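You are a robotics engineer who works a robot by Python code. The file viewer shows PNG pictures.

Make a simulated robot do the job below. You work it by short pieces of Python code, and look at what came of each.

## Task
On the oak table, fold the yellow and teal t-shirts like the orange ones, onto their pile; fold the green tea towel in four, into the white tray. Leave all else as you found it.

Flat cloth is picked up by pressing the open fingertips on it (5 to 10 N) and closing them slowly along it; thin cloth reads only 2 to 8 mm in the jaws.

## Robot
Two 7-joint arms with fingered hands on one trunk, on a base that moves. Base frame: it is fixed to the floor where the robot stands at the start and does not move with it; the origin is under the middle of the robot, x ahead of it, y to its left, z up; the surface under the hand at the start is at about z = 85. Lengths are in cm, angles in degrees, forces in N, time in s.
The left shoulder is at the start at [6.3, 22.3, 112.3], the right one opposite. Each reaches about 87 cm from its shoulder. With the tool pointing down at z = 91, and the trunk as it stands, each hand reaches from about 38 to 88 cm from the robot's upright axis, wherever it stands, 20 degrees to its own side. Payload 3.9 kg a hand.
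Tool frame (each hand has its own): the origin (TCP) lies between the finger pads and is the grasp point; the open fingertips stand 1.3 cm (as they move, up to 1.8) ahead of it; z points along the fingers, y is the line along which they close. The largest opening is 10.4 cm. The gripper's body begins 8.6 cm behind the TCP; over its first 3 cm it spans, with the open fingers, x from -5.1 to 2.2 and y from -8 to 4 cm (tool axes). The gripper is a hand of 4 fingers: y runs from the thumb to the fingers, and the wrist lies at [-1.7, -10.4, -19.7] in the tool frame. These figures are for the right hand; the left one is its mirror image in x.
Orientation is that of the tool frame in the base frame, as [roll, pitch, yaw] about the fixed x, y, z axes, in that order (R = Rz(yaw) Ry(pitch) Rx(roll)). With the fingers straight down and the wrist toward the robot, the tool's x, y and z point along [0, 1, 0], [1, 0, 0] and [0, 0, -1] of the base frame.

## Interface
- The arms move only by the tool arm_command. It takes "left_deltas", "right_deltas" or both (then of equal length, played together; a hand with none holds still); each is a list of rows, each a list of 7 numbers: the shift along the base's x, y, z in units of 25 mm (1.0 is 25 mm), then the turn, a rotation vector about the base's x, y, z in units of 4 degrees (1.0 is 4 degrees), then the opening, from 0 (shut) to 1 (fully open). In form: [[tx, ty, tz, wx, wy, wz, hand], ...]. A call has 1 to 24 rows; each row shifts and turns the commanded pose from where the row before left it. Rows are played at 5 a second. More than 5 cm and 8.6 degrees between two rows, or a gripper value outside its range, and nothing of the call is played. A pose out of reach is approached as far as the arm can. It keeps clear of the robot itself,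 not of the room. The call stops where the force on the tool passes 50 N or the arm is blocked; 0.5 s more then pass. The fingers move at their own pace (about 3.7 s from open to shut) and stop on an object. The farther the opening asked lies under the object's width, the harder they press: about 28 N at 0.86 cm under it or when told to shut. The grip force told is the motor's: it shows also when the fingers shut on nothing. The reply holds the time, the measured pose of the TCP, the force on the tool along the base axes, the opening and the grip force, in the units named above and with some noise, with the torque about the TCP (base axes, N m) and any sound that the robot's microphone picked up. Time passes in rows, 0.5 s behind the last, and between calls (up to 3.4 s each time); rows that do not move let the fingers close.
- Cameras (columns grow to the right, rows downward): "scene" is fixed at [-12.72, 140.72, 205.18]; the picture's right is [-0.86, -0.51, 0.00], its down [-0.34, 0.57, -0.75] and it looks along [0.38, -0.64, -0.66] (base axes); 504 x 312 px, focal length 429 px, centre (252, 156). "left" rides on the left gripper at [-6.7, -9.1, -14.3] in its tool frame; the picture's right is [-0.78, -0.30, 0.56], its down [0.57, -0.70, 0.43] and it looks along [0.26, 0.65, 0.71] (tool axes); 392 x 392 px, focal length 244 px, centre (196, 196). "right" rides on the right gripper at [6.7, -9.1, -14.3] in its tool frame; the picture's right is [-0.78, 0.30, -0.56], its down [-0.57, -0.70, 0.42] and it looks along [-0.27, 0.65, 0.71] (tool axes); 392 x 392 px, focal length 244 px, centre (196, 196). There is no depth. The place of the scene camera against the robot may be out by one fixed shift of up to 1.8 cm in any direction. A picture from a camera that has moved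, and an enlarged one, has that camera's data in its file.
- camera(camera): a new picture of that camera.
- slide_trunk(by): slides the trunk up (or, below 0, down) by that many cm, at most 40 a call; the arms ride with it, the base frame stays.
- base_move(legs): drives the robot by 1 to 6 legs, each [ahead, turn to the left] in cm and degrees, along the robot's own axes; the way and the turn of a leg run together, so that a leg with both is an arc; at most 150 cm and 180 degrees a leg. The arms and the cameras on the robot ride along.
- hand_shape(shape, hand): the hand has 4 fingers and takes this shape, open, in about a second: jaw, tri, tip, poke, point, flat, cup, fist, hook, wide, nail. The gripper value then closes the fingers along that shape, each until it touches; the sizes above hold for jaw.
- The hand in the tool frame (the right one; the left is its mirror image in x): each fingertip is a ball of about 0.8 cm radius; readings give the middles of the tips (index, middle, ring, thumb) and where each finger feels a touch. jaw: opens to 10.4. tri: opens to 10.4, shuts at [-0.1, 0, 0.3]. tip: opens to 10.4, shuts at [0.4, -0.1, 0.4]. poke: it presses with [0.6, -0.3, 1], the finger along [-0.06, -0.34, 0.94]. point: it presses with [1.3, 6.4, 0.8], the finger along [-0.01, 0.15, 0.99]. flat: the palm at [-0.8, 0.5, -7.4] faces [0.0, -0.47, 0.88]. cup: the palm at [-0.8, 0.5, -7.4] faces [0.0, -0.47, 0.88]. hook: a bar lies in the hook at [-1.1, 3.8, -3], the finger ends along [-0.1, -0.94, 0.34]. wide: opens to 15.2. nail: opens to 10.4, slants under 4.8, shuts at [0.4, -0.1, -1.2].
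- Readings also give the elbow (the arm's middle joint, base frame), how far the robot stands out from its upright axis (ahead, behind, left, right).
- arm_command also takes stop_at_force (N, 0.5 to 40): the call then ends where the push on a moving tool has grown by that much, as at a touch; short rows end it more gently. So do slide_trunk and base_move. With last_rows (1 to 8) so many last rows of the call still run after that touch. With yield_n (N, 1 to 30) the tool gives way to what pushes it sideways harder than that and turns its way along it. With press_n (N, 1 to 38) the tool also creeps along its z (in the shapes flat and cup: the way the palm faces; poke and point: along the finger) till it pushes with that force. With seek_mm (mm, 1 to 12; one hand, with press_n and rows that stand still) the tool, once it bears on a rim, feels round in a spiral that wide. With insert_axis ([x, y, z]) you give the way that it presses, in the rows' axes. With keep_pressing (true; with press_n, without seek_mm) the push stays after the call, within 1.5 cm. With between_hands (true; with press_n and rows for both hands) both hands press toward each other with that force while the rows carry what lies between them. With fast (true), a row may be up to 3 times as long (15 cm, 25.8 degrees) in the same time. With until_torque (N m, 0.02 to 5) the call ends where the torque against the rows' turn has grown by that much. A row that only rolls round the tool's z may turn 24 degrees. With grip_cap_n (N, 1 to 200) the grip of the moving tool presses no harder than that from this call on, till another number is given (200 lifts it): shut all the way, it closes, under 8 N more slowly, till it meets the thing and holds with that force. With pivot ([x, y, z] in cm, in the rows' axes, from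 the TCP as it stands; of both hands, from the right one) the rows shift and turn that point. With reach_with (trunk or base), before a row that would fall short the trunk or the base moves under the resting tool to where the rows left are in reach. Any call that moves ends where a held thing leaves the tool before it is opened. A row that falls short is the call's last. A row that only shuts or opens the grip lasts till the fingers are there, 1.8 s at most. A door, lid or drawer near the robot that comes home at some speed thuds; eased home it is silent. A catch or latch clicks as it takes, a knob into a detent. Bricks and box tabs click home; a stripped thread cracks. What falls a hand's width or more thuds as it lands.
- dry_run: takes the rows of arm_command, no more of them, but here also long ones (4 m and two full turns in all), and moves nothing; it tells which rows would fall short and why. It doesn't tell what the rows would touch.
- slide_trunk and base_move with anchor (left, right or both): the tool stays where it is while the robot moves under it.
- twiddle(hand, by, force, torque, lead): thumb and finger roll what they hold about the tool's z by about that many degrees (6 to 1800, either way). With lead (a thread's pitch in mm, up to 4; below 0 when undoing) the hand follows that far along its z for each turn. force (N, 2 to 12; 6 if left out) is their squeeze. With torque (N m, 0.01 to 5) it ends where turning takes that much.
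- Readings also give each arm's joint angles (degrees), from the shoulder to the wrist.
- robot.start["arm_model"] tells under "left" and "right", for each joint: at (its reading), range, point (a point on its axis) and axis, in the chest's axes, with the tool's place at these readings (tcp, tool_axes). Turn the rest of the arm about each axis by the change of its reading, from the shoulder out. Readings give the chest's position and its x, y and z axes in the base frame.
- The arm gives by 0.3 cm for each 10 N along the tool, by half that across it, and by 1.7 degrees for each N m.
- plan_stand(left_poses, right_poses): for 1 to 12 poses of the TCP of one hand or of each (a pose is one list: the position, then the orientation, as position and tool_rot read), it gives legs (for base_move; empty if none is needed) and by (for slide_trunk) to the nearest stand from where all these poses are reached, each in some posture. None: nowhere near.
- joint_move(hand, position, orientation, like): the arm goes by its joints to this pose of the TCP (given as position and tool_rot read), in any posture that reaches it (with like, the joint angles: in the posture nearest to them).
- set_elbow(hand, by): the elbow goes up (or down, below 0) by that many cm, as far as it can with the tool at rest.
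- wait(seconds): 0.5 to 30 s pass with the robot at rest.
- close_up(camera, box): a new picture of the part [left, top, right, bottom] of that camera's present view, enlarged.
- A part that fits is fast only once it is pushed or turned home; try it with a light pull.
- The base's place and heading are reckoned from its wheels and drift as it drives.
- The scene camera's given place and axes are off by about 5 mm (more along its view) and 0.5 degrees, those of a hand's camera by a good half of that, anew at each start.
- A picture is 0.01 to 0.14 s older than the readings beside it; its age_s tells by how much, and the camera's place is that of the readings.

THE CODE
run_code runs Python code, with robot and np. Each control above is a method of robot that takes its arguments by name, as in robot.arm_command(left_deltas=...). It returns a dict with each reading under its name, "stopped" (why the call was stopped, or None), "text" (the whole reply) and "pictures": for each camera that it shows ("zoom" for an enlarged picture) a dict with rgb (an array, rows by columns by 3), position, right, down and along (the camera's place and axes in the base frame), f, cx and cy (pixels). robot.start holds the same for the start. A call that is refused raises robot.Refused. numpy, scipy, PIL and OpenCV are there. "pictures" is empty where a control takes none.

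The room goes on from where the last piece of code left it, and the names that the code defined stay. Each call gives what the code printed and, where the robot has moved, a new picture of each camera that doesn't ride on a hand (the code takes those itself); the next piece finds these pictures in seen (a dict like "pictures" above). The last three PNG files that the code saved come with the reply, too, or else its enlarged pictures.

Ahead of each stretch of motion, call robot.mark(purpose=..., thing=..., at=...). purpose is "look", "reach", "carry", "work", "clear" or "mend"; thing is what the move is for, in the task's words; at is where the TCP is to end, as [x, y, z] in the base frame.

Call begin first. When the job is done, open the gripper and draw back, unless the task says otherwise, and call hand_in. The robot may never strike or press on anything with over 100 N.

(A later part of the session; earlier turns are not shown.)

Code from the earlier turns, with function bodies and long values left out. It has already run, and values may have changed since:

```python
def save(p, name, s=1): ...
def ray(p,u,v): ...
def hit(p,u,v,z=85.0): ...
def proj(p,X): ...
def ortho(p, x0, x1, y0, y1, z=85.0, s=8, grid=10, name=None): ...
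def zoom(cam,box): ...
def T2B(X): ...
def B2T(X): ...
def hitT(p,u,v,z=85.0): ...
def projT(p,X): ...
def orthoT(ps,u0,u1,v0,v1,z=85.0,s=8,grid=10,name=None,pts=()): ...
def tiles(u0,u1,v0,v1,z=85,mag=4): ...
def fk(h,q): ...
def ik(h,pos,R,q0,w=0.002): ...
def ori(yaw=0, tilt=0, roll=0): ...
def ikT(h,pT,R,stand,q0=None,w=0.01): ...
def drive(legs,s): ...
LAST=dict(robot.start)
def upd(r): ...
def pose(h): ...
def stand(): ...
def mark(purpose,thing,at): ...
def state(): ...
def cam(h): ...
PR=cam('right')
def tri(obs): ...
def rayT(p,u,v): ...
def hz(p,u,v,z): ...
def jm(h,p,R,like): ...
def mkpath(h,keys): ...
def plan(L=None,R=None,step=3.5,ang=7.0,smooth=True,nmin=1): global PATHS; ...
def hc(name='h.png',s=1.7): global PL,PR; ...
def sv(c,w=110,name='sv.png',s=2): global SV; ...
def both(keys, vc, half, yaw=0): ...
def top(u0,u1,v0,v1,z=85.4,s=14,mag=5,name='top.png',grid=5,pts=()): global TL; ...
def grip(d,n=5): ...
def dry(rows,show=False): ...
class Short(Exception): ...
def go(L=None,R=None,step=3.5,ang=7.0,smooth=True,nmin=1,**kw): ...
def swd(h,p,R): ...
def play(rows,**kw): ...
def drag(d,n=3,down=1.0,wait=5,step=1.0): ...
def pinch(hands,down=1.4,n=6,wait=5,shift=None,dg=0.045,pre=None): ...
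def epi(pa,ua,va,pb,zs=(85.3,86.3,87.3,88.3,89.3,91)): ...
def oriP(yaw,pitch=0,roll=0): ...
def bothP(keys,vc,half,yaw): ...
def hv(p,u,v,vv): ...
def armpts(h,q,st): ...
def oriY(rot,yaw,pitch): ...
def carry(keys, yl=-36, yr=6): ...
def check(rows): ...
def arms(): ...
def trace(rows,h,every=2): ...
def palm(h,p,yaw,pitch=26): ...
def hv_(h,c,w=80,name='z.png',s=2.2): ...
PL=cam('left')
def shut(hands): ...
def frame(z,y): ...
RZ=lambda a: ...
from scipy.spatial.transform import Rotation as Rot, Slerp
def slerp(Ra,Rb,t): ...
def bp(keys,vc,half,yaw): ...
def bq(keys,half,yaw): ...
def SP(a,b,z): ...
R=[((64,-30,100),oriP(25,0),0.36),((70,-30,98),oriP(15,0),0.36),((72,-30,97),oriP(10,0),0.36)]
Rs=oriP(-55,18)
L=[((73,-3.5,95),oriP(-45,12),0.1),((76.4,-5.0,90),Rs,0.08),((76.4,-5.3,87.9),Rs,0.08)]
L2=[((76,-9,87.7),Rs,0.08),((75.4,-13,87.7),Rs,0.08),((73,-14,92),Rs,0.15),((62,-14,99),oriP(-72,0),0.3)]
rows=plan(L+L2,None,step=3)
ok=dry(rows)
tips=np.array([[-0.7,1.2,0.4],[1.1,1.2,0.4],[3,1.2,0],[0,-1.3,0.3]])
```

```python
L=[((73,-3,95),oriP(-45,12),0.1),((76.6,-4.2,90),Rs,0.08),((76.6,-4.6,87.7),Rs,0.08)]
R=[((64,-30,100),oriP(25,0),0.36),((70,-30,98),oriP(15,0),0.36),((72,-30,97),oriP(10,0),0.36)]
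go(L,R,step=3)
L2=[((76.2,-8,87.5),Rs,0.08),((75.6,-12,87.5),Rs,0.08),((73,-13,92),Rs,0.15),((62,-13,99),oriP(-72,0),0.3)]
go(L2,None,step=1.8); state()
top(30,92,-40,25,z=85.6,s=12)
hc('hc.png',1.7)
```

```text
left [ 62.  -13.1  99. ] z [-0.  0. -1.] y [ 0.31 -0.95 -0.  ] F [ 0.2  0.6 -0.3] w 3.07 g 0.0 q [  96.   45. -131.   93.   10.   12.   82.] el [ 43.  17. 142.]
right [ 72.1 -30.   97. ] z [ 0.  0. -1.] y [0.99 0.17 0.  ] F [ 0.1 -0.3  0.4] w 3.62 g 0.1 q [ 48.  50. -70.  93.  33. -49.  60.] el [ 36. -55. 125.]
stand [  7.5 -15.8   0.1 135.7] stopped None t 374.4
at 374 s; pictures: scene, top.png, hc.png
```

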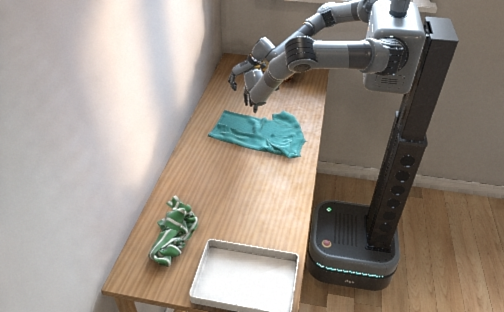

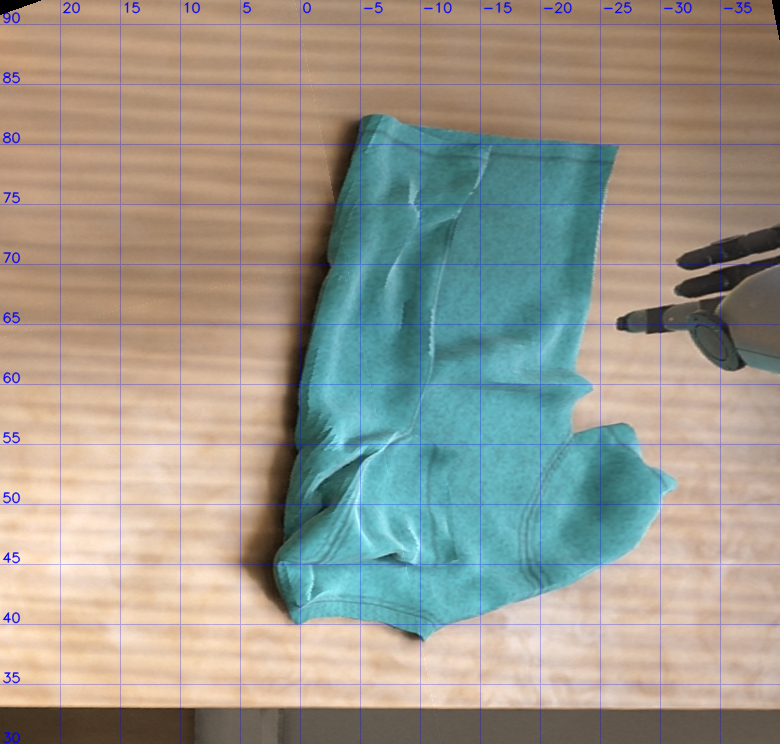

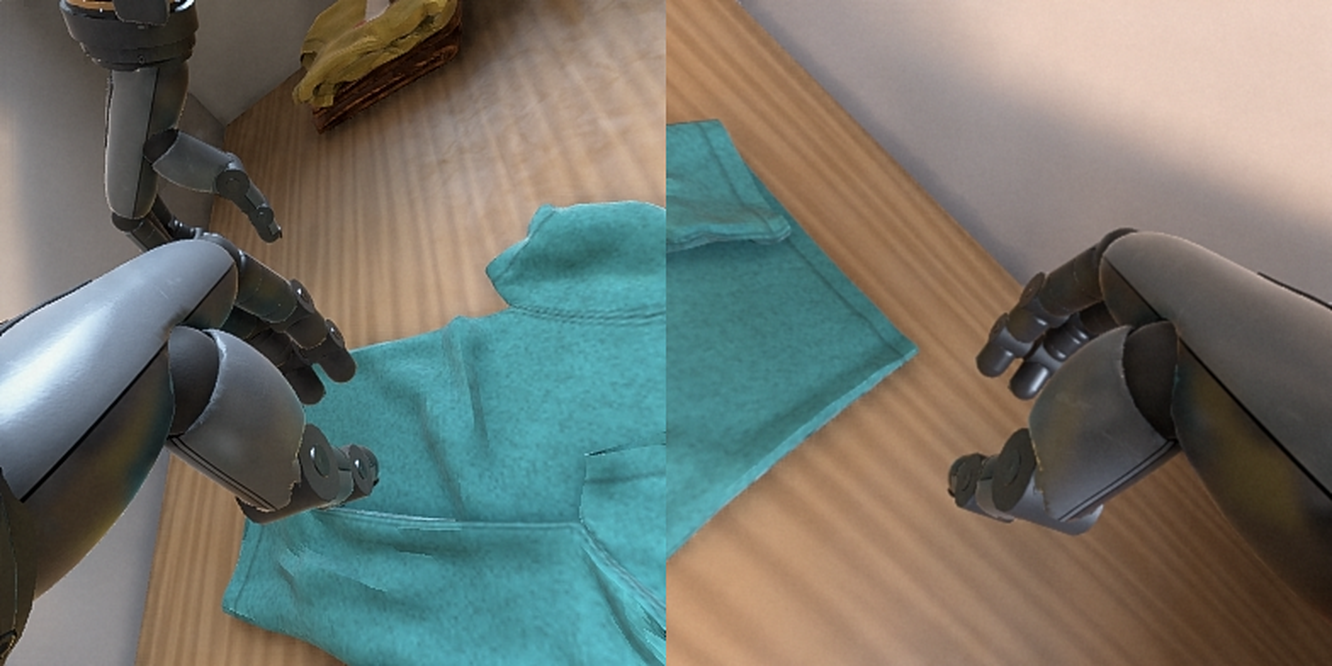

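```python
def RYb(a): return Rot.from_euler('y',a,degrees=True).as_matrix()
def oL(tilt,lean=12,yaw=-82): return RYb(-lean)@ori(yaw,tilt)
print(oL(0)[:,2],oL(50)[:,2],oL(50)[:,1])
st=np.array(stand(),float); print(st)
qL=np.array(LAST['left_joint angles']); qR=np.array(LAST['right_joint angles'])
for dz in (-8,-12):
    s2=st.copy(); s2[3]+=dz
    q=qL.copy()
    for p,R_ in [((70,-20,94),oL(0)),((76.5,-24.9,86.3),oL(0)),((77.2,-20.7,89.6),oL(25)),((78.2,-16.8,88.3),oL(55))]:
        o=ikT('left',np.array(p),R_,s2,q); print(dz,'L',o); q=o[0]
    q=qR.copy()
    for p,R_ in [((56,-30,95),ori(50,0)),((50,-28.3,86.3),ori(70,0)),((51.5,-16,96),ori(80,-15)),((53,-5.5,89),ori(90,-35))]:
        o=ikT('right',np.array(p),R_,s2,q); print(dz,'R',o); q=o[0]
```

```text
[ 0.21  0.   -0.98] [ 0.24 -0.76 -0.61] [-0.07 -0.64  0.77]
[  7.5  -15.83   0.1  135.68]
-8 L (array([  96.32,   32.21, -127.96,   75.46,    9.6 ,   16.35,   76.18]), np.float64(0.010413790120498805), array([ 45.05,  10.45, 132.68]))
-8 L (array([  78.14,    2.04, -144.  ,   20.92,   25.59,   36.7 ,   77.2 ]), np.float64(0.3996441897495338), array([ 42.84,  -0.43, 118.87]))
-8 L (array([  70.22,   14.03, -121.01,   25.98,   34.03,   49.47,   48.04]), np.float64(0.047799955925412356), array([ 42.9 ,   5.46, 117.09]))
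-8 L (array([  62.97,   11.41, -142.35,   20.55,   77.83,   76.28,   29.05]), np.float64(5.436842163512375), array([ 40.67,   6.14, 112.94]))
-8 R (array([ 48.88,  79.68, -74.66, 129.31,  54.65, -34.12,  23.76]), np.float64(0.03249037003870273), array([ 28.61, -64.05, 126.12]))
-8 R (array([ 47.14,  74.22, -85.58, 125.5 ,  58.98, -25.13,  -0.89]), np.float64(0.020298661588618417), array([ 29.59, -63.16, 123.32]))
-8 R (array([ 70.46,  52.09, -82.77, 121.87,  73.28, -55.81,   6.25]), np.float64(0.015637293507384187), array([ 40.55, -53.58, 125.38]))
-8 R (array([ 77.45,  13.51, -89.78,  84.37,  78.11, -70.6 ,  -1.97]), np.float64(0.02887026538457339), array([ 44.5 , -34.83, 121.86]))
-12 L (array([ 102.23,   34.35, -129.6 ,   78.94,    9.53,   17.96,   79.41]), np.float64(0.009204096344703469), array([ 44.51,  10.62, 131.9 ]))
-12 L (array([  86.29,    8.67, -137.21,   34.58,   19.56,   33.07,   78.98]), np.float64(0.08353695841804902), array([ 44.6 ,   1.14, 119.83]))
-12 L (array([  75.05,   23.74, -113.39,   42.2 ,   26.65,   42.71,   49.34]), np.float64(0.025255392877540868), array([ 44.18,   9.18, 117.07]))
-12 L (array([  65.54,   12.46, -141.47,   20.68,   76.57,   77.73,   32.18]), np.float64(3.7730635660866705), array([ 41.45,   6.25, 110.22]))
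-12 R (array([ 49.43,  82.65, -68.38, 132.85,  62.16, -38.23,  21.05]), np.float64(0.035867819255364815), array([ 27.88, -64.48, 123.57]))
-12 R (array([ 45.24,  77.94, -77.57, 130.76,  64.91, -30.46,  -3.52]), np.float64(0.016219297448437205), array([ 28.31, -64.01, 120.52]))
-12 R (array([ 70.47,  53.57, -76.16, 124.2 ,  77.44, -61.24,   5.64]), np.float64(0.016528230478631792), array([ 40.28, -54.12, 122.03]))
-12 R (array([ 79.26,  16.01, -85.7 ,  88.39,  79.52, -74.94,  -1.16]), np.float64(0.026015647416626812), array([ 44.92, -35.71, 119.3 ]))
at 374 s; pictures: none, as the robot has not moved
```

```python
AX=np.array([np.cos(np.radians(-8)),np.sin(np.radians(-8)),0])
def RA(a): return Rot.from_rotvec(AX*np.radians(a)).as_matrix()
R0L=oriP(-72,18)
def oL(t): return RA(-t)@R0L
R0R=ori(72,0)
def oR(t): return RA(-t)@R0R
print(oL(0)[:,2],oL(50)[:,2],oL(50)[:,1],oR(35)[:,2])
for dz in (-10,-13):
    s2=st.copy(); s2[3]+=dz
    q=qL.copy()
    for p,R_ in [((70,-20,94),oL(0)),((76,-24.9,86.3),oL(0)),((76.7,-20.7,89.6),oL(25)),((77.6,-16.8,88.3),oL(52))]:
        o=ikT('left',np.array(p),R_,s2,q); print(dz,'L',o[0].round(),round(o[1],2),o[2].round()); q=o[0]
tips=np.array([[-0.7,1.8,0.4],[1.1,1.8,0.4],[3,1.8,0],[0,-1.9,0.3]])
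print((oL(0)@tips.T).T)
```

```text
[ 0.31  0.   -0.95] [ 0.21 -0.74 -0.64] [ 0.35 -0.56  0.75] [-0.08 -0.57 -0.82]
-10 L [  95.   39. -123.   87.    6.   -1.   79.] 0.01 [ 44.  13. 131.]
-10 L [  84.   17. -124.   52.   14.   10.   75.] 0.03 [ 45.   5. 122.]
-10 L [ 67.  29. -97.  55.  19.  24.  55.] 0.02 [ 43.  13. 117.]
-10 L [  60.   14. -116.   21.   57.   62.   51.] 0.79 [ 40.   7. 111.]
-13 L [ 101.   40. -125.   89.    8.    0.   81.] 0.0 [ 44.  13. 131.]
-13 L [  88.   19. -125.   57.   14.    9.   77.] 0.03 [ 45.   5. 122.]
-13 L [ 70.  33. -98.  60.  19.  22.  57.] 0.02 [ 43.  14. 116.]
-13 L [ 58.  21. -95.  30.  35.  56.  53.] 0.09 [ 41.  10. 109.]
[[ 0.02 -1.93 -0.41]
 [ 1.65 -1.37  0.11]
 [ 3.24 -0.78  1.05]
 [-0.47  1.81 -0.47]]
at 374 s; pictures: none, as the robot has not moved
```

```python
mark('reach','teal t-shirt',(76,-24.9,89))
r=robot.slide_trunk(by=-13,anchor='both'); upd(r); state()
L=[((64,-14,98),oriP(-72,5),0.25),((72,-20,94),oL(0),0.22),((76,-24.6,89.5),oL(0),0.2)]
R=[((58,-34,98),ori(40,0),0.3),((52,-31,93),ori(65,0),0.26),((50,-28.5,89.5),oR(0),0.24)]
rows=plan(L,R,step=3.2); check(rows); ok=dry(rows); print(ok)
if ok:
    go(L,R,step=3.2); state()
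    hc('hc.png',1.7)
    orthoT([PL],66,86,-34,-12,z=86.0,s=24,grid=2,name='o.png')
    orthoT([PR],40,60,-36,-14,z=86.0,s=24,grid=2,name='o2.png')
```

```text
left [ 62.  -13.   99.1] z [-0.  0. -1.] y [ 0.31 -0.95 -0.  ] F [ 0.   0.6 -0.1] w 3.07 g 0.2 q [ 118.   50. -140.  102.   10.   20.   92.] el [ 39.  16. 139.]
right [ 72.1 -30.   97.1] z [ 0.  0. -1.] y [0.99 0.17 0.  ] F [-0.2 -0.6  0.3] w 3.62 g 0.0 q [ 57.  59. -64. 106.  46. -61.  57.] el [ 37. -58. 118.]
stand [  7.5 -15.8   0.1 122.7] stopped None t 376.9
left {'elv': 6.0, 'elz': 125.0, 'w5v': -10.0, 'w5z': 103.0, 'wv': -14.0, 'wz': 108.0} [  93.   22. -126.   62.   12.    9.   81.] 0.0
right {'elv': -66.0, 'elz': 118.0, 'w5v': -39.0, 'w5z': 110.0, 'wv': -42.0, 'wz': 109.0} [ 44.  81. -68. 135.  75. -36. -10.] 0.0
True
left [ 76.  -24.6  89.5] z [ 0.31 -0.   -0.95] y [ 0.29 -0.95  0.1 ] F [ 0.4  0.2 -0.5] w 2.15 g 0.0 q [  93.   22. -126.   61.   14.   10.   80.] el [ 45.   6. 124.]
right [ 49.9 -28.5  89.4] z [-0. -0. -1.] y [ 0.31  0.95 -0.  ] F [-0.1 -0.5  0.5] w 2.61 g 0.1 q [ 43.  81. -67. 134.  75. -37. -10.] el [ 27. -65. 121.]
stand [  7.5 -15.8   0.1 122.7] stopped None t 379.7
at 380 s; pictures: scene, hc.png, o.png, o2.png
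```

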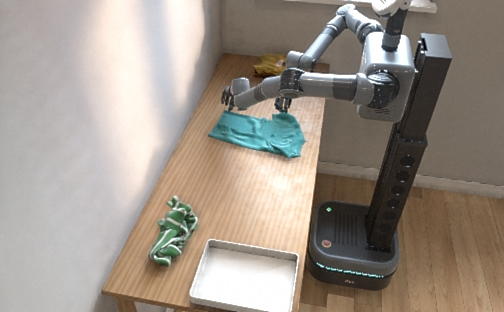

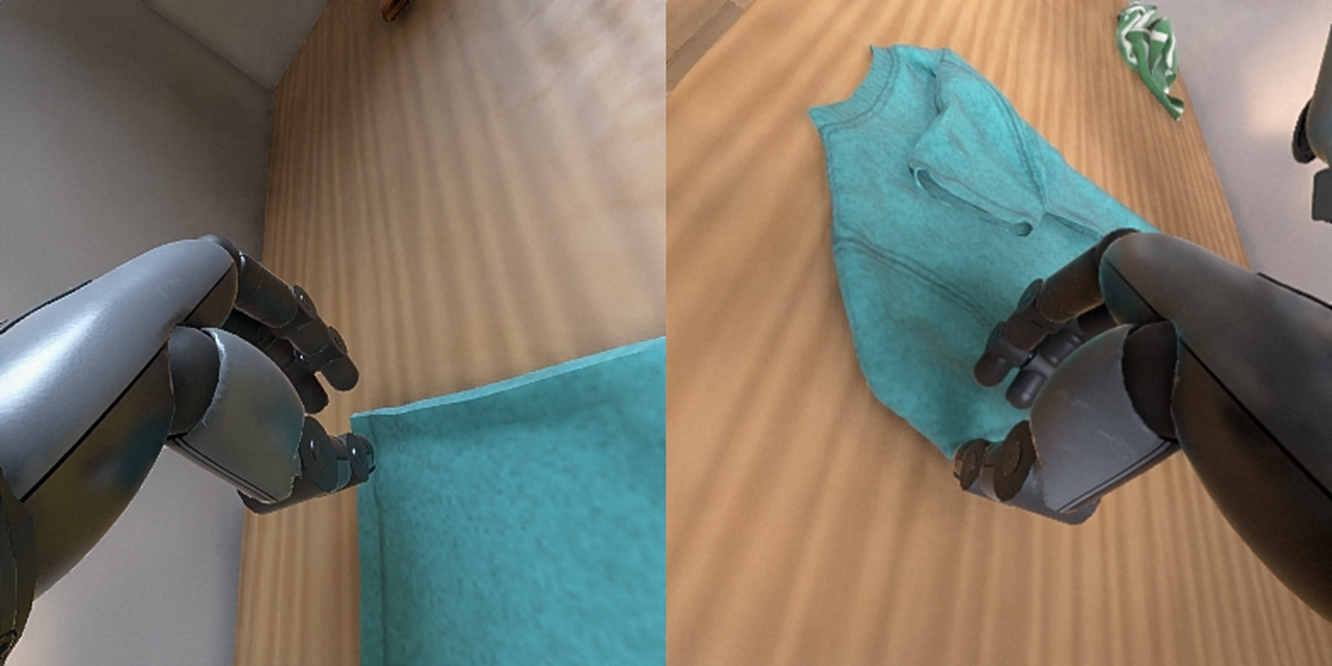

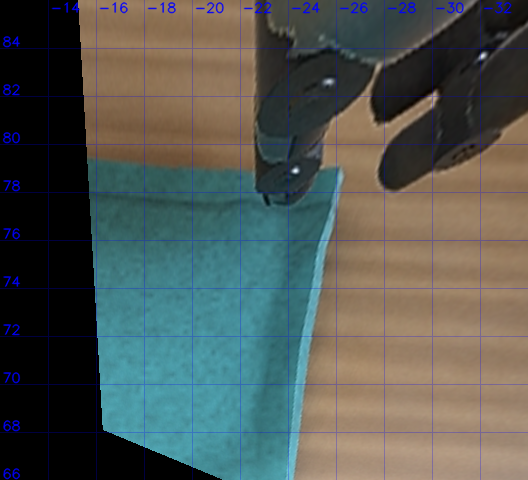

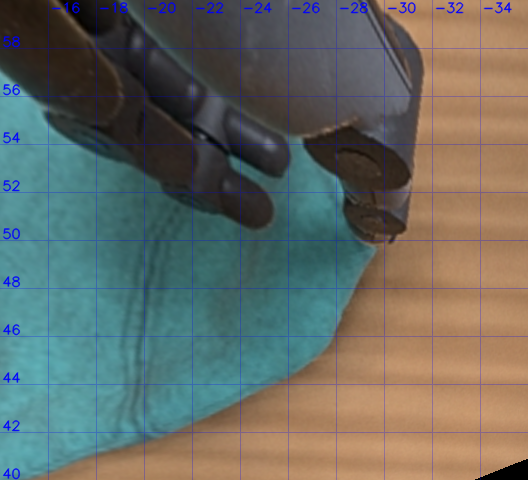

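```python
go([((75.8,-24.8,88.2),oL(0),0.2)],[((49.7,-28.5,88.2),oR(0),0.24)],step=2)
pinch(['left','right'],down=1.4,n=6)
hc('hc.png',1.7)
```

```text
left [ 76.5 -24.8  86.4] z [ 0.31 -0.   -0.95] y [ 0.3  -0.95  0.1 ] F [-2.   1.   6.7] w 0.23 g 28.0 q [  88.   17. -126.   53.   14.   11.   78.] el [ 45.   5. 121.]
right [ 49.8 -28.4  86.5] z [ 0.01  0.   -1.  ] y [0.31 0.95 0.01] F [0.9 0.3 6.2] w 0.26 g 27.9 q [ 40.  78. -69. 132.  70. -34. -10.] el [ 27. -64. 119.]
stand [  7.5 -15.8   0.1 122.8] stopped None t 384.8
at 385 s; pictures: scene, hc.png
```

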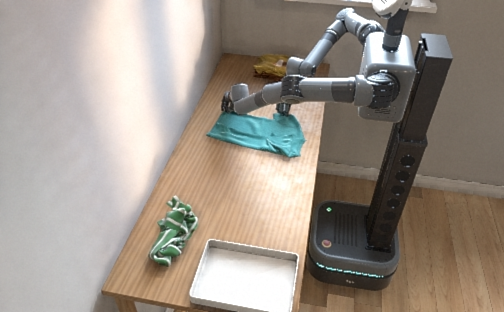

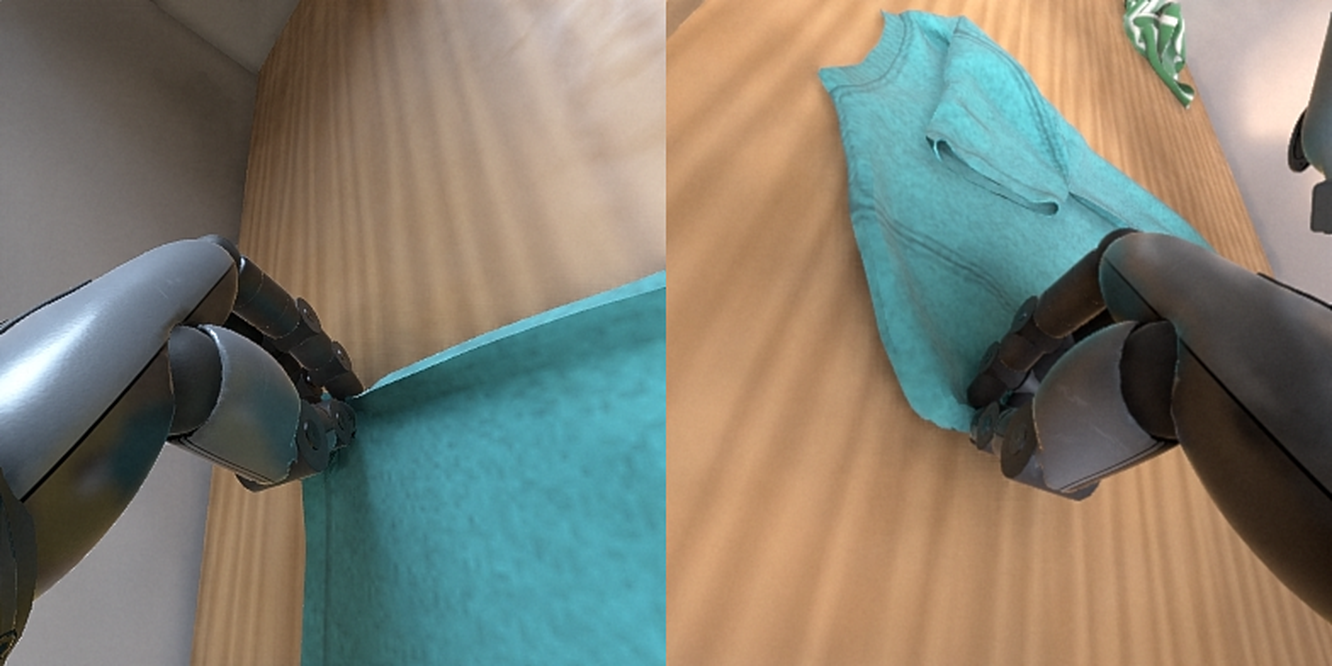

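```python
top(30,92,-40,25,z=85.6,s=12)
```

```text
at 385 s; pictures: top.png
```

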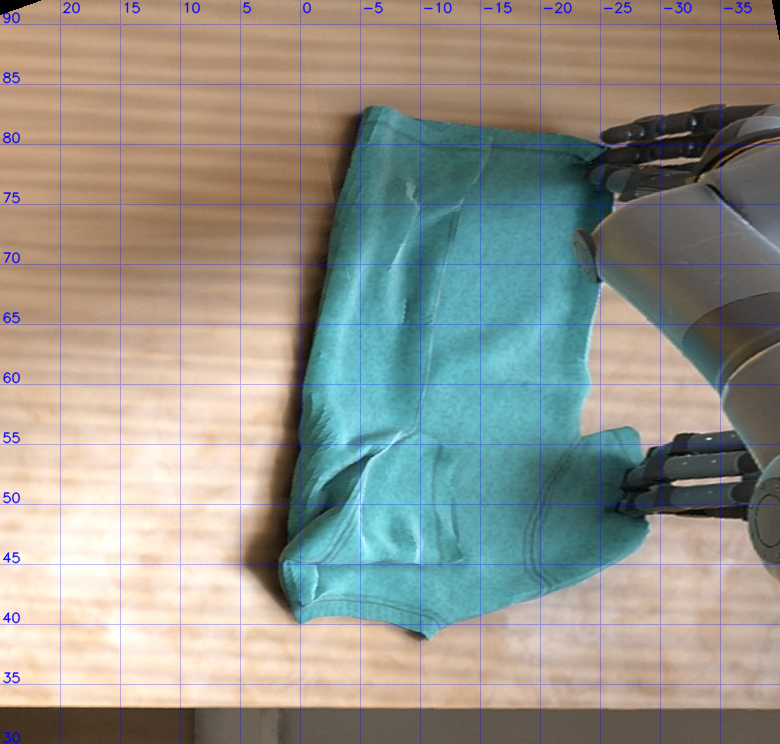

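```python
Bv=np.array([-AX[1],AX[0],0])
def arcp(c,b,z): return np.array([c[0],c[1],0])+Bv*b+np.array([0,0,z])
L=[];R=[]
for t in [30,60,90,120,145,165]:
    c,s=np.cos(np.radians(t)),np.sin(np.radians(t)); k=t/165
    L.append((arcp((77.1,-20.8),-3.9*c,86.8+1.0*k+2.3*s),oL(50*k),0))
    R.append((arcp((51.3,-17.1),-11.2*c,87.0+1.0*k+8.5*s),RA(-32*k)@ori(72+14*k,0),0))
    print(L[-1][0],R[-1][0])
rows=plan(L,R,step=2); check(rows); ok=dry(rows); print(ok)
if ok:
    mark('work','teal t-shirt',R[-1][0])
    go(L,R,step=2); state()
    top(30,92,-40,25,z=85.6,s=12)
    hc('hc.png',1.7)
```

```text
[ 76.63 -24.14  88.13] [ 49.95 -26.71  91.43]
[ 76.83 -22.73  89.16] [ 50.52 -22.65  94.72]
[ 77.1  -20.8   89.65] [ 51.3  -17.1   96.05]
[ 77.37 -18.87  89.52] [ 52.08 -11.55  95.09]
[ 77.54 -17.64  89.  ] [52.58 -8.01 92.75]
[ 77.62 -17.07  88.4 ] [52.81 -6.39 90.2 ]
left {'elv': 5.0, 'elz': 109.0, 'w5v': -10.0, 'w5z': 89.0, 'wv': -14.0, 'wz': 93.0} [ 58.  22. -90.  33.  28.  53.  54.] 0.1
right {'elv': -64.0, 'elz': 117.0, 'w5v': -36.0, 'w5z': 107.0, 'wv': -39.0, 'wz': 106.0} [ 76.  20. -79.  93.  79. -78.   2.] 0.0
True
left [ 77.7 -17.   88. ] z [ 0.2  -0.73 -0.65] y [ 0.35 -0.57  0.75] F [-0.1  0.4  0.1] w 0.09 g 12.6 q [ 58.  17. -94.  23.  30.  57.  56.] el [ 40.   8. 108.]
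right [52.8 -6.4 89.9] z [-0.08 -0.53 -0.85] y [ 0.05  0.85 -0.53] F [ 0.2 -0.3  0.5] w 0.06 g 27.7 q [ 75.  20. -79.  92.  79. -78.   1.] el [ 45. -38. 117.]
stand [  7.5 -15.8   0.1 122.7] stopped None t 388.3
at 389 s; pictures: scene, top.png, hc.png
```

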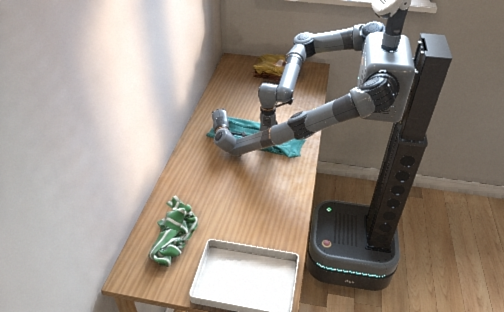

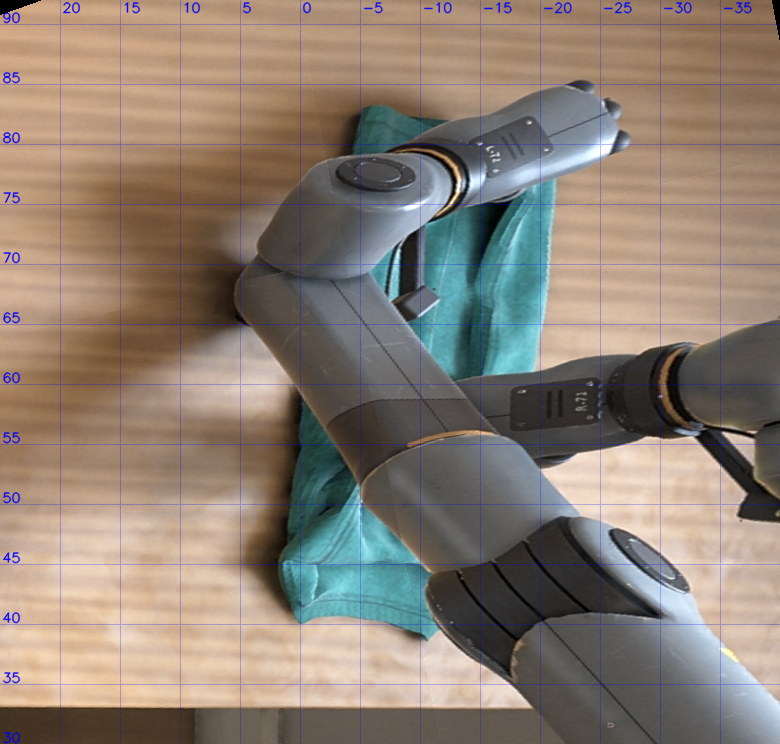

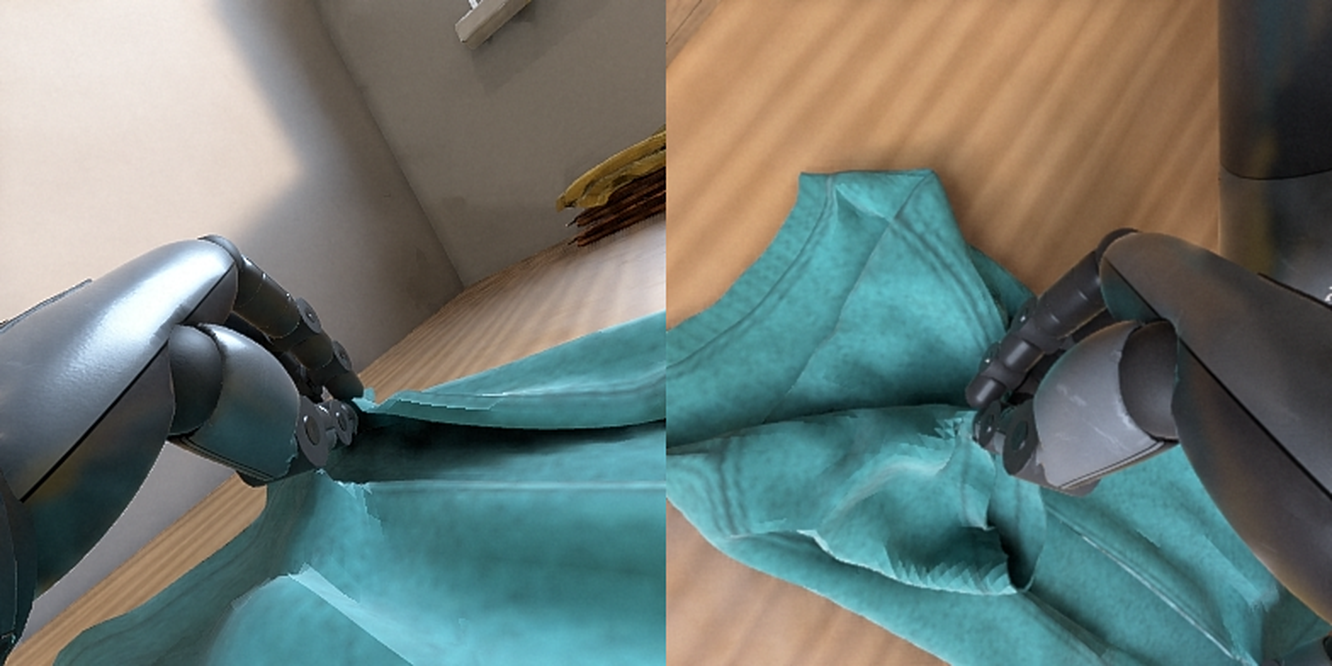

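```python
sv((68,3,88),50,'sv.png',1.5)
orthoT([PR],36,66,-24,8,z=86.3,s=22,grid=2,name='o.png')
print(LAST['text'][:100], LAST.get('left_touch'))
```

```text
time: 388.3
left_position: [78.86, 10.17, 87.96]
left_tool_rot: [131.0, 8.2, 42.0]
left_force: [-0.2 [[-1.16, 1.0, 1.32], None, None, None]
at 389 s; pictures: sv.png, o.png
```

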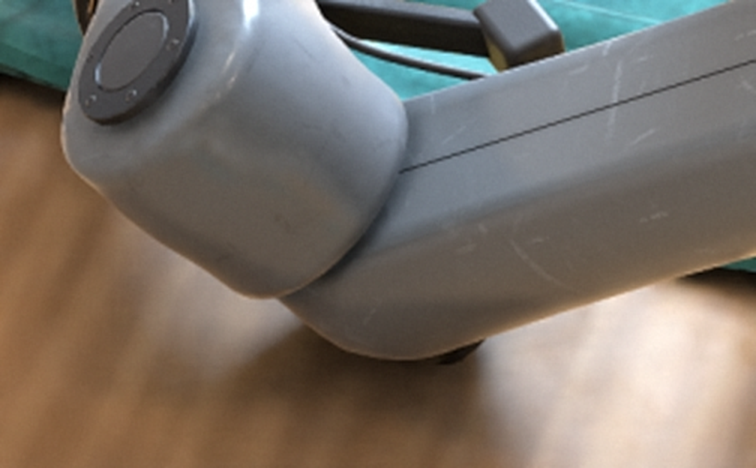

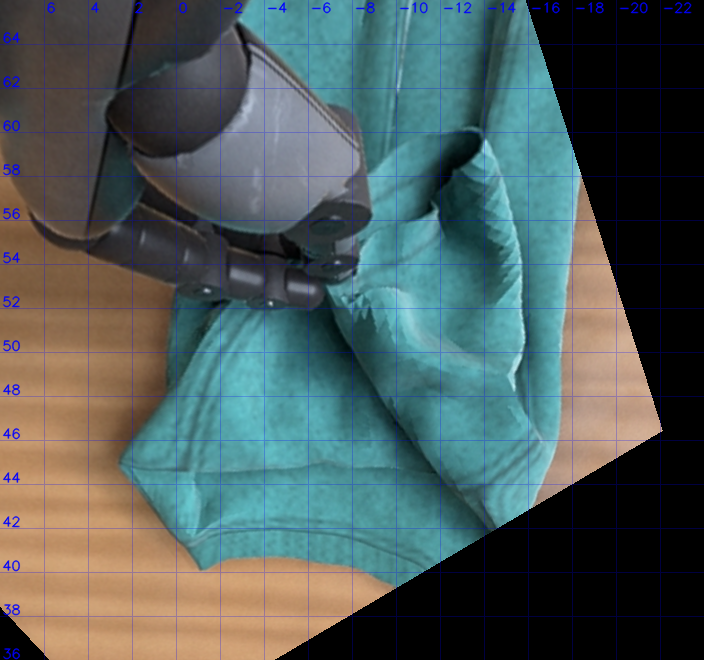

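```python
mark('clear','teal t-shirt',(70,0,100))
grip({'left':0.2,'right':0.24},3)
L=[((77,-15,90.5),oL(46),0.22),((75,-11,95),oL(28),0.25),((70,0,101),oriP(-40,12),0.3),((66,10,104),oriP(-30,10),0.3)]
R=[((52.8,-6.0,92.5),RA(-28)@ori(86,0),0.24),((52.5,-9,96),RA(-15)@ori(82,0),0.2),((52,-16,97),ori(78,0),0.1),((52,-20,97),ori(78,5),0.08)]
rows=plan(L,R,step=3); check(rows); ok=dry(rows); print(ok)
if ok:
    go(L,R,step=3); state()
    top(30,92,-40,25,z=85.6,s=12)
    hc('hc.png',1.7)
    sv((50,-9,87),50,'sv.png',2)
```

```text
left {'elv': 9.0, 'elz': 108.0, 'w5v': 3.0, 'w5z': 88.0, 'wv': 4.0, 'wz': 93.0} [ 124.   90. -144.  123.   55.  -14.   48.] 0.1
right {'elv': -62.0, 'elz': 117.0, 'w5v': -30.0, 'w5z': 112.0, 'wv': -32.0, 'wz': 112.0} [ 48.  69. -58. 133.  81. -46.  -9.] 0.0
True
left [ 65.9  10.  104.2] z [ 0.17  0.   -0.98] y [ 0.85 -0.5   0.15] F [ 0.2  0.2 -0.3] w 3.13 g 0.0 q [ 127.   88. -148.  122.   54.  -13.   51.] el [ 26.  30. 138.]
right [ 51.9 -20.   97. ] z [ 0.02  0.09 -1.  ] y [0.2  0.97 0.09] F [-0.2 -0.6  0.5] w 0.75 g 0.1 q [ 49.  70. -58. 133.  82. -46.  -9.] el [ 32. -62. 118.]
stand [  7.5 -15.8   0.1 122.7] stopped None t 394.0
at 394 s; pictures: scene, top.png, hc.png, sv.png
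```

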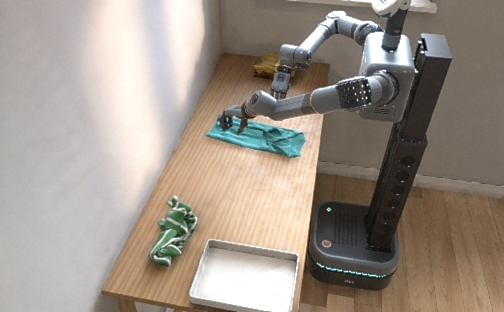

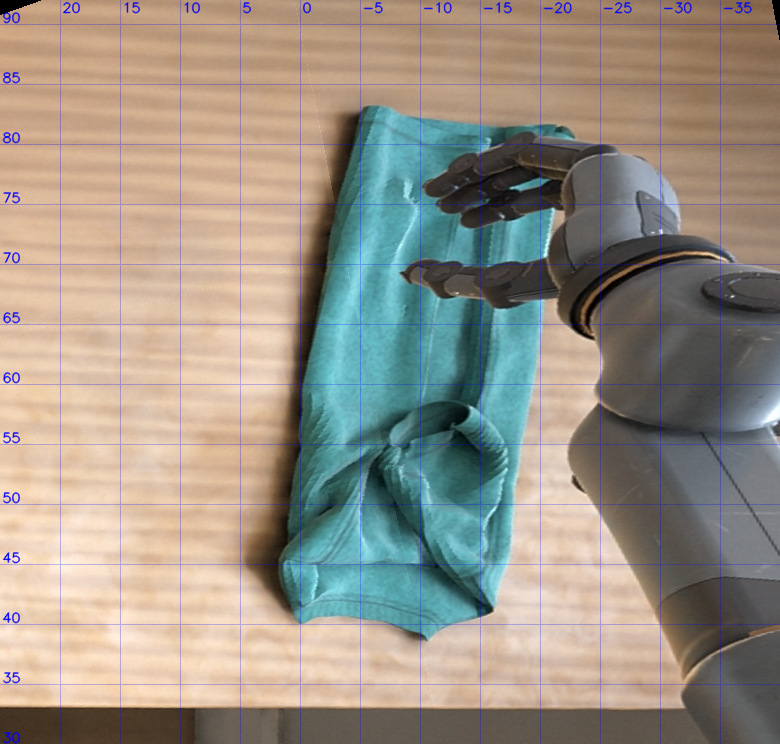

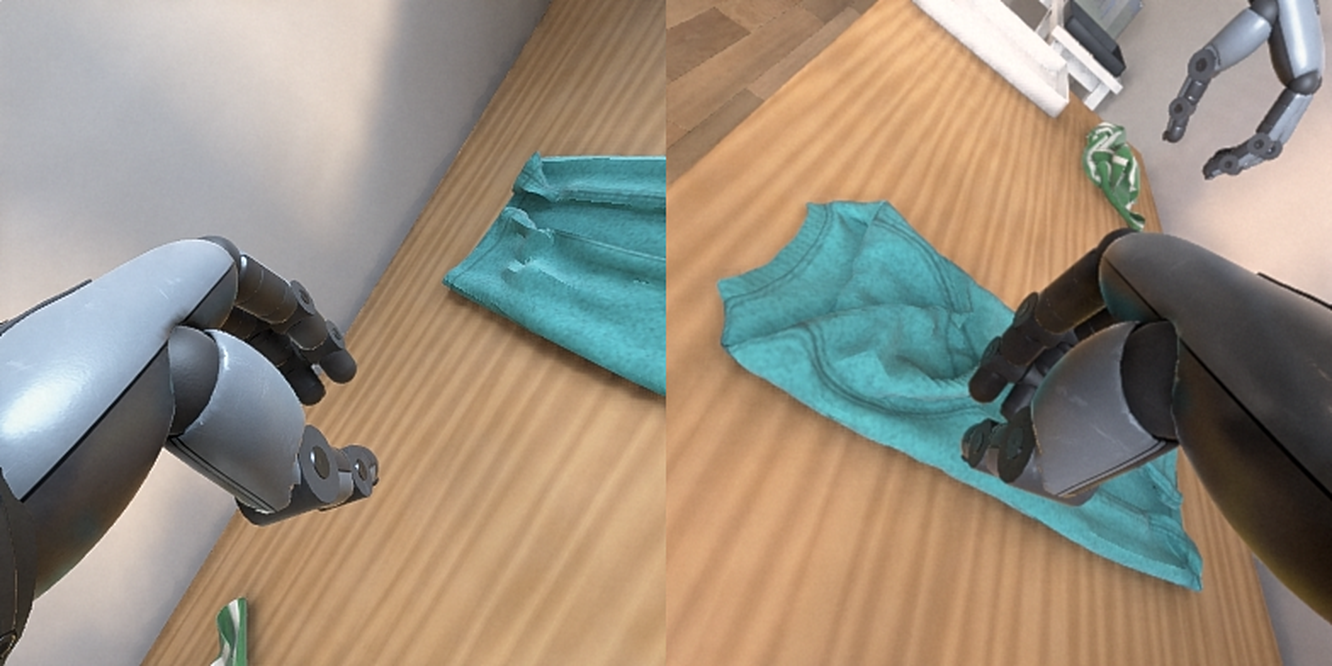

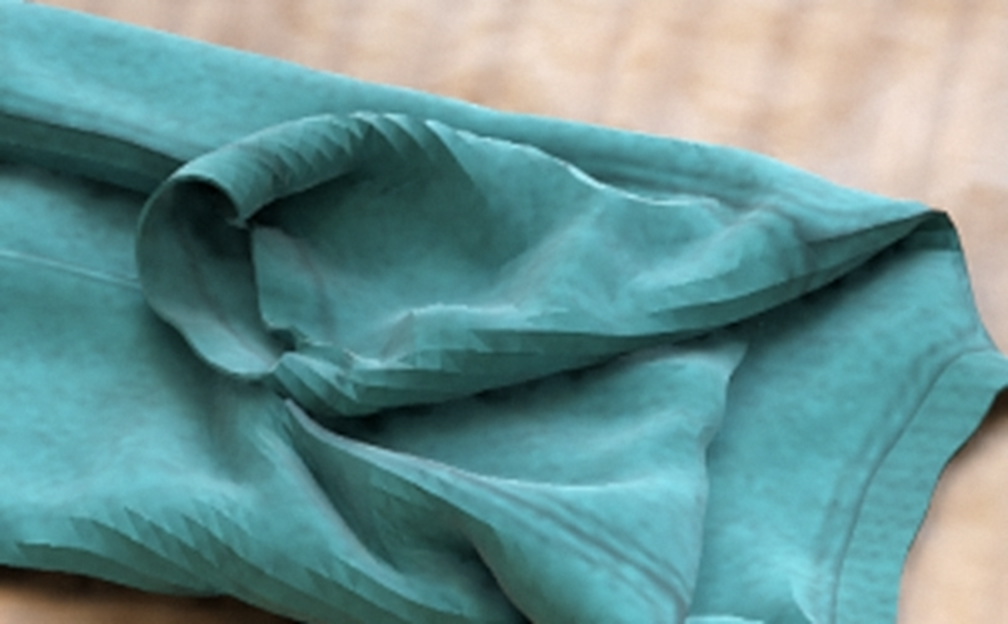

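```python
mark('work','teal t-shirt',(52,-5,88.2))
R=[((52.3,-18.3,91),ori(80,8),0.08),((52.4,-17.3,88.2),ori(80,8),0.08),((52.6,-13,88.0),ori(80,8),0.08),((52.6,-8,88.1),ori(80,8),0.08),((52.4,-4.5,88.3),ori(80,8),0.08),((53,-4.5,92),ori(78,4),0.08),((60,-14,98),ori(55,0),0.08),((66,-24,98),ori(45,0),0.08)]
rows=plan(None,R,step=2.2); check(rows); ok=dry(rows); print(ok)
if ok:
    go(None,R,step=2.2); state()
    top(30,92,-40,25,z=85.6,s=12)
    hc('hc.png',1.7)
    sv((50,-9,87),50,'sv.png',2)
```

```text
right {'elv': -62.0, 'elz': 108.0, 'w5v': -30.0, 'w5z': 106.0, 'wv': -33.0, 'wz': 106.0} [ 50.  57. -53. 113.  63. -58.  19.] 0.0
True
left [ 65.9  10.  104.1] z [ 0.17  0.   -0.98] y [ 0.85 -0.5   0.15] F [ 0.2  0.5 -0.4] w 3.13 g 0.0 q [ 126.   88. -147.  122.   53.  -13.   51.] el [ 26.  30. 138.]
right [ 66. -24.  98.] z [-0.  0. -1.] y [ 0.71  0.71 -0.  ] F [-0.  -0.3  0.2] w 0.75 g 0.1 q [ 50.  57. -53. 113.  63. -58.  19.] el [ 35. -58. 115.]
stand [  7.5 -15.8   0.1 122.8] stopped None t 399.3
at 399 s; pictures: scene, top.png, hc.png, sv.png
```

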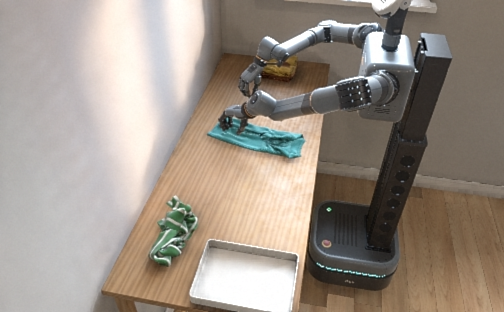

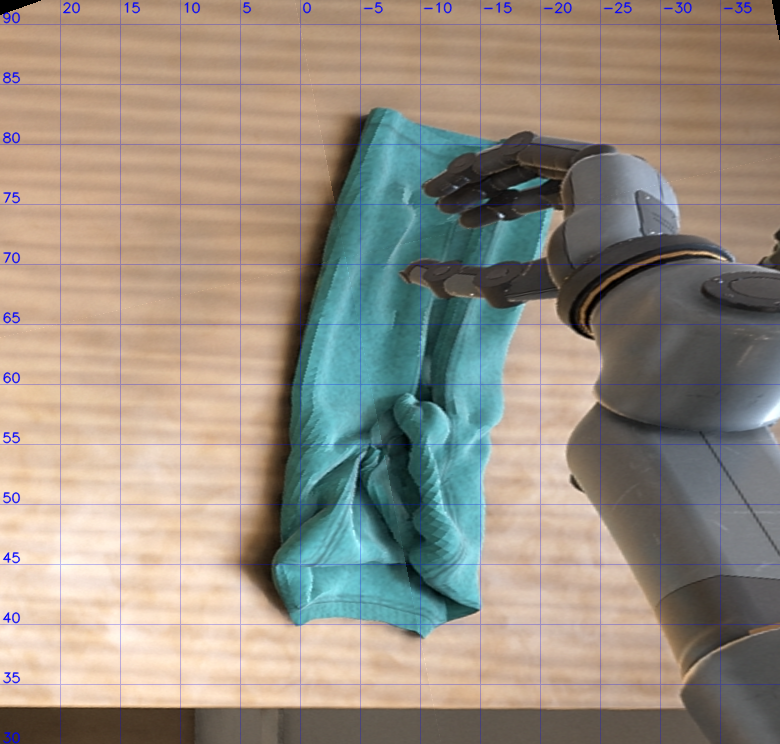

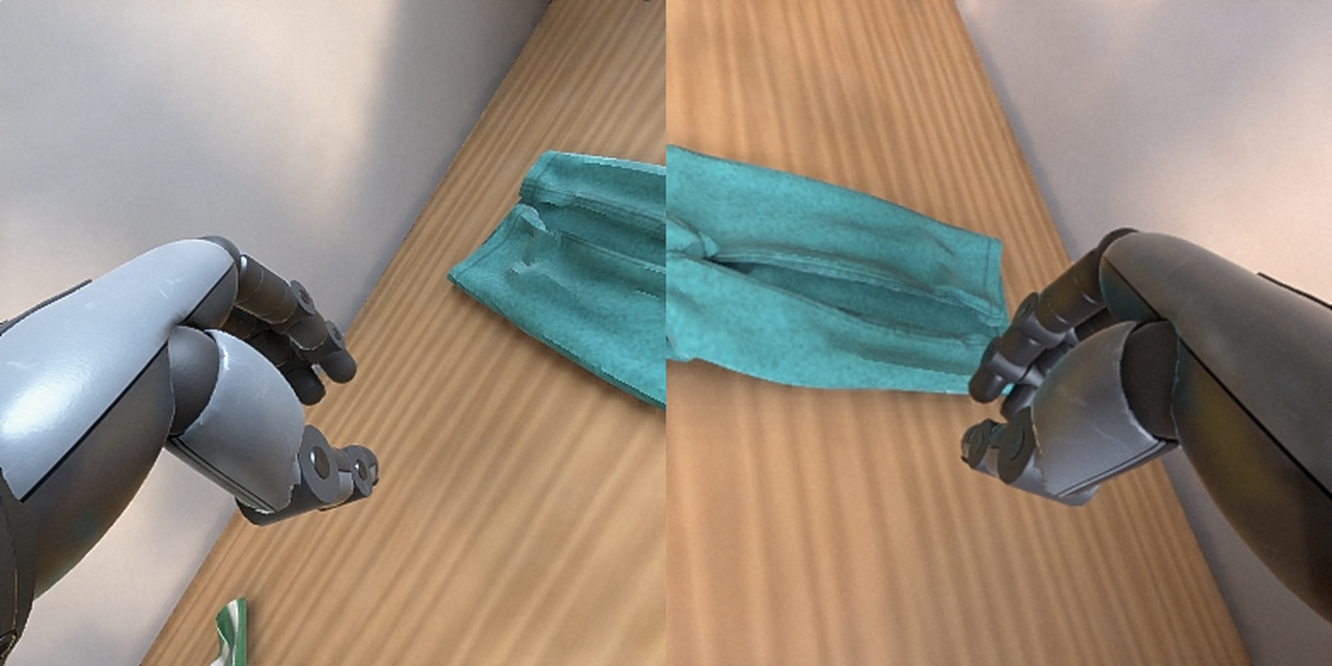

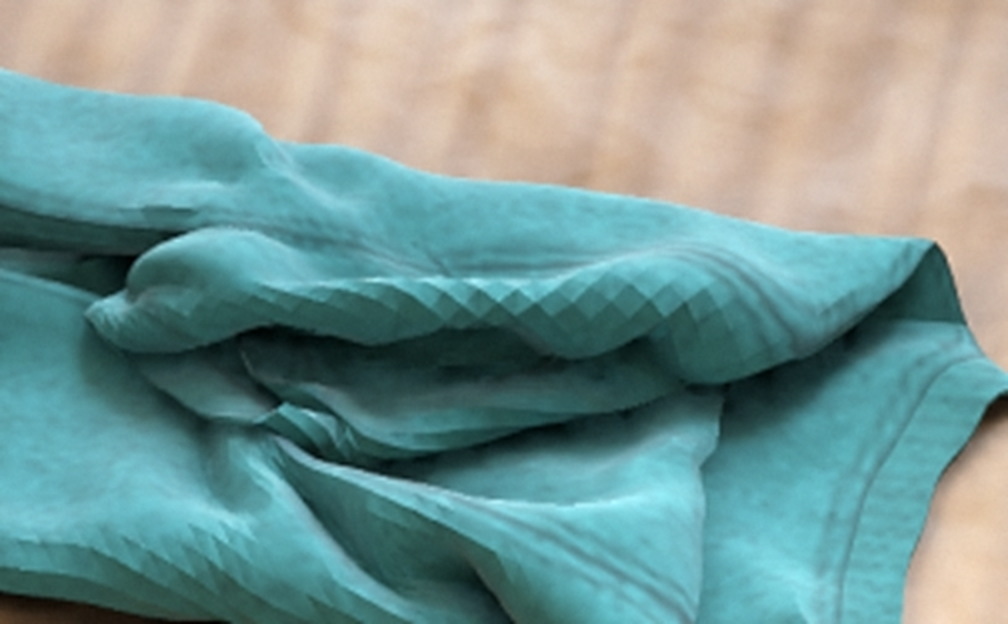

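```python
p=np.array([52.5,2,96]); Rm=ori(-80,0)
st=np.array(stand(),float)
for q0 in ([45,70,-55,130,70,-45,0],[40,60,-40,120,60,-50,0]):
    o=ikT('left',p,Rm,st,np.array(q0,float)); print(o[0].round(),round(o[1],2),o[2].round())
```

```text
[ 36.  85. -44. 129. 104. -52. -36.] 0.03 [ 25.  34. 122.]
[ 22.  74. -27. 128.  96. -62. -34.] 0.03 [ 24.  33. 116.]
at 399 s; pictures: none, as the robot has not moved
```

```python
mark('reach','teal t-shirt',(53,3,96))
jm('left',(53,3,96),ori(-80,0),[45,86,-55,129,104,-45,-32]); state()
hc('hc.png',1.7)
hv_('left',(52,-7,87.5),170,'z.png',2.2)
orthoT([PL],38,66,-20,6,z=87.3,s=26,grid=2,name='o.png')
```

```text
left [53.   3.  96.1] z [-0.  0. -1.] y [ 0.18 -0.98 -0.  ] F [ 0.2  0.7 -0.6] w 3.13 g 0.0 q [ 43.  87. -51. 127. 108. -50. -39.] el [ 25.  34. 124.]
right [ 65.9 -24.   98. ] z [-0. -0. -1.] y [ 0.71  0.71 -0.  ] F [-0.  -0.6  0.6] w 0.75 g 0.1 q [ 51.  58. -54. 113.  63. -57.  19.] el [ 35. -58. 116.]
stand [  7.5 -15.8   0.1 122.8] stopped None t 402.9
left [230. 186.]
at 403 s; pictures: scene, hc.png, z.png, o.png
```

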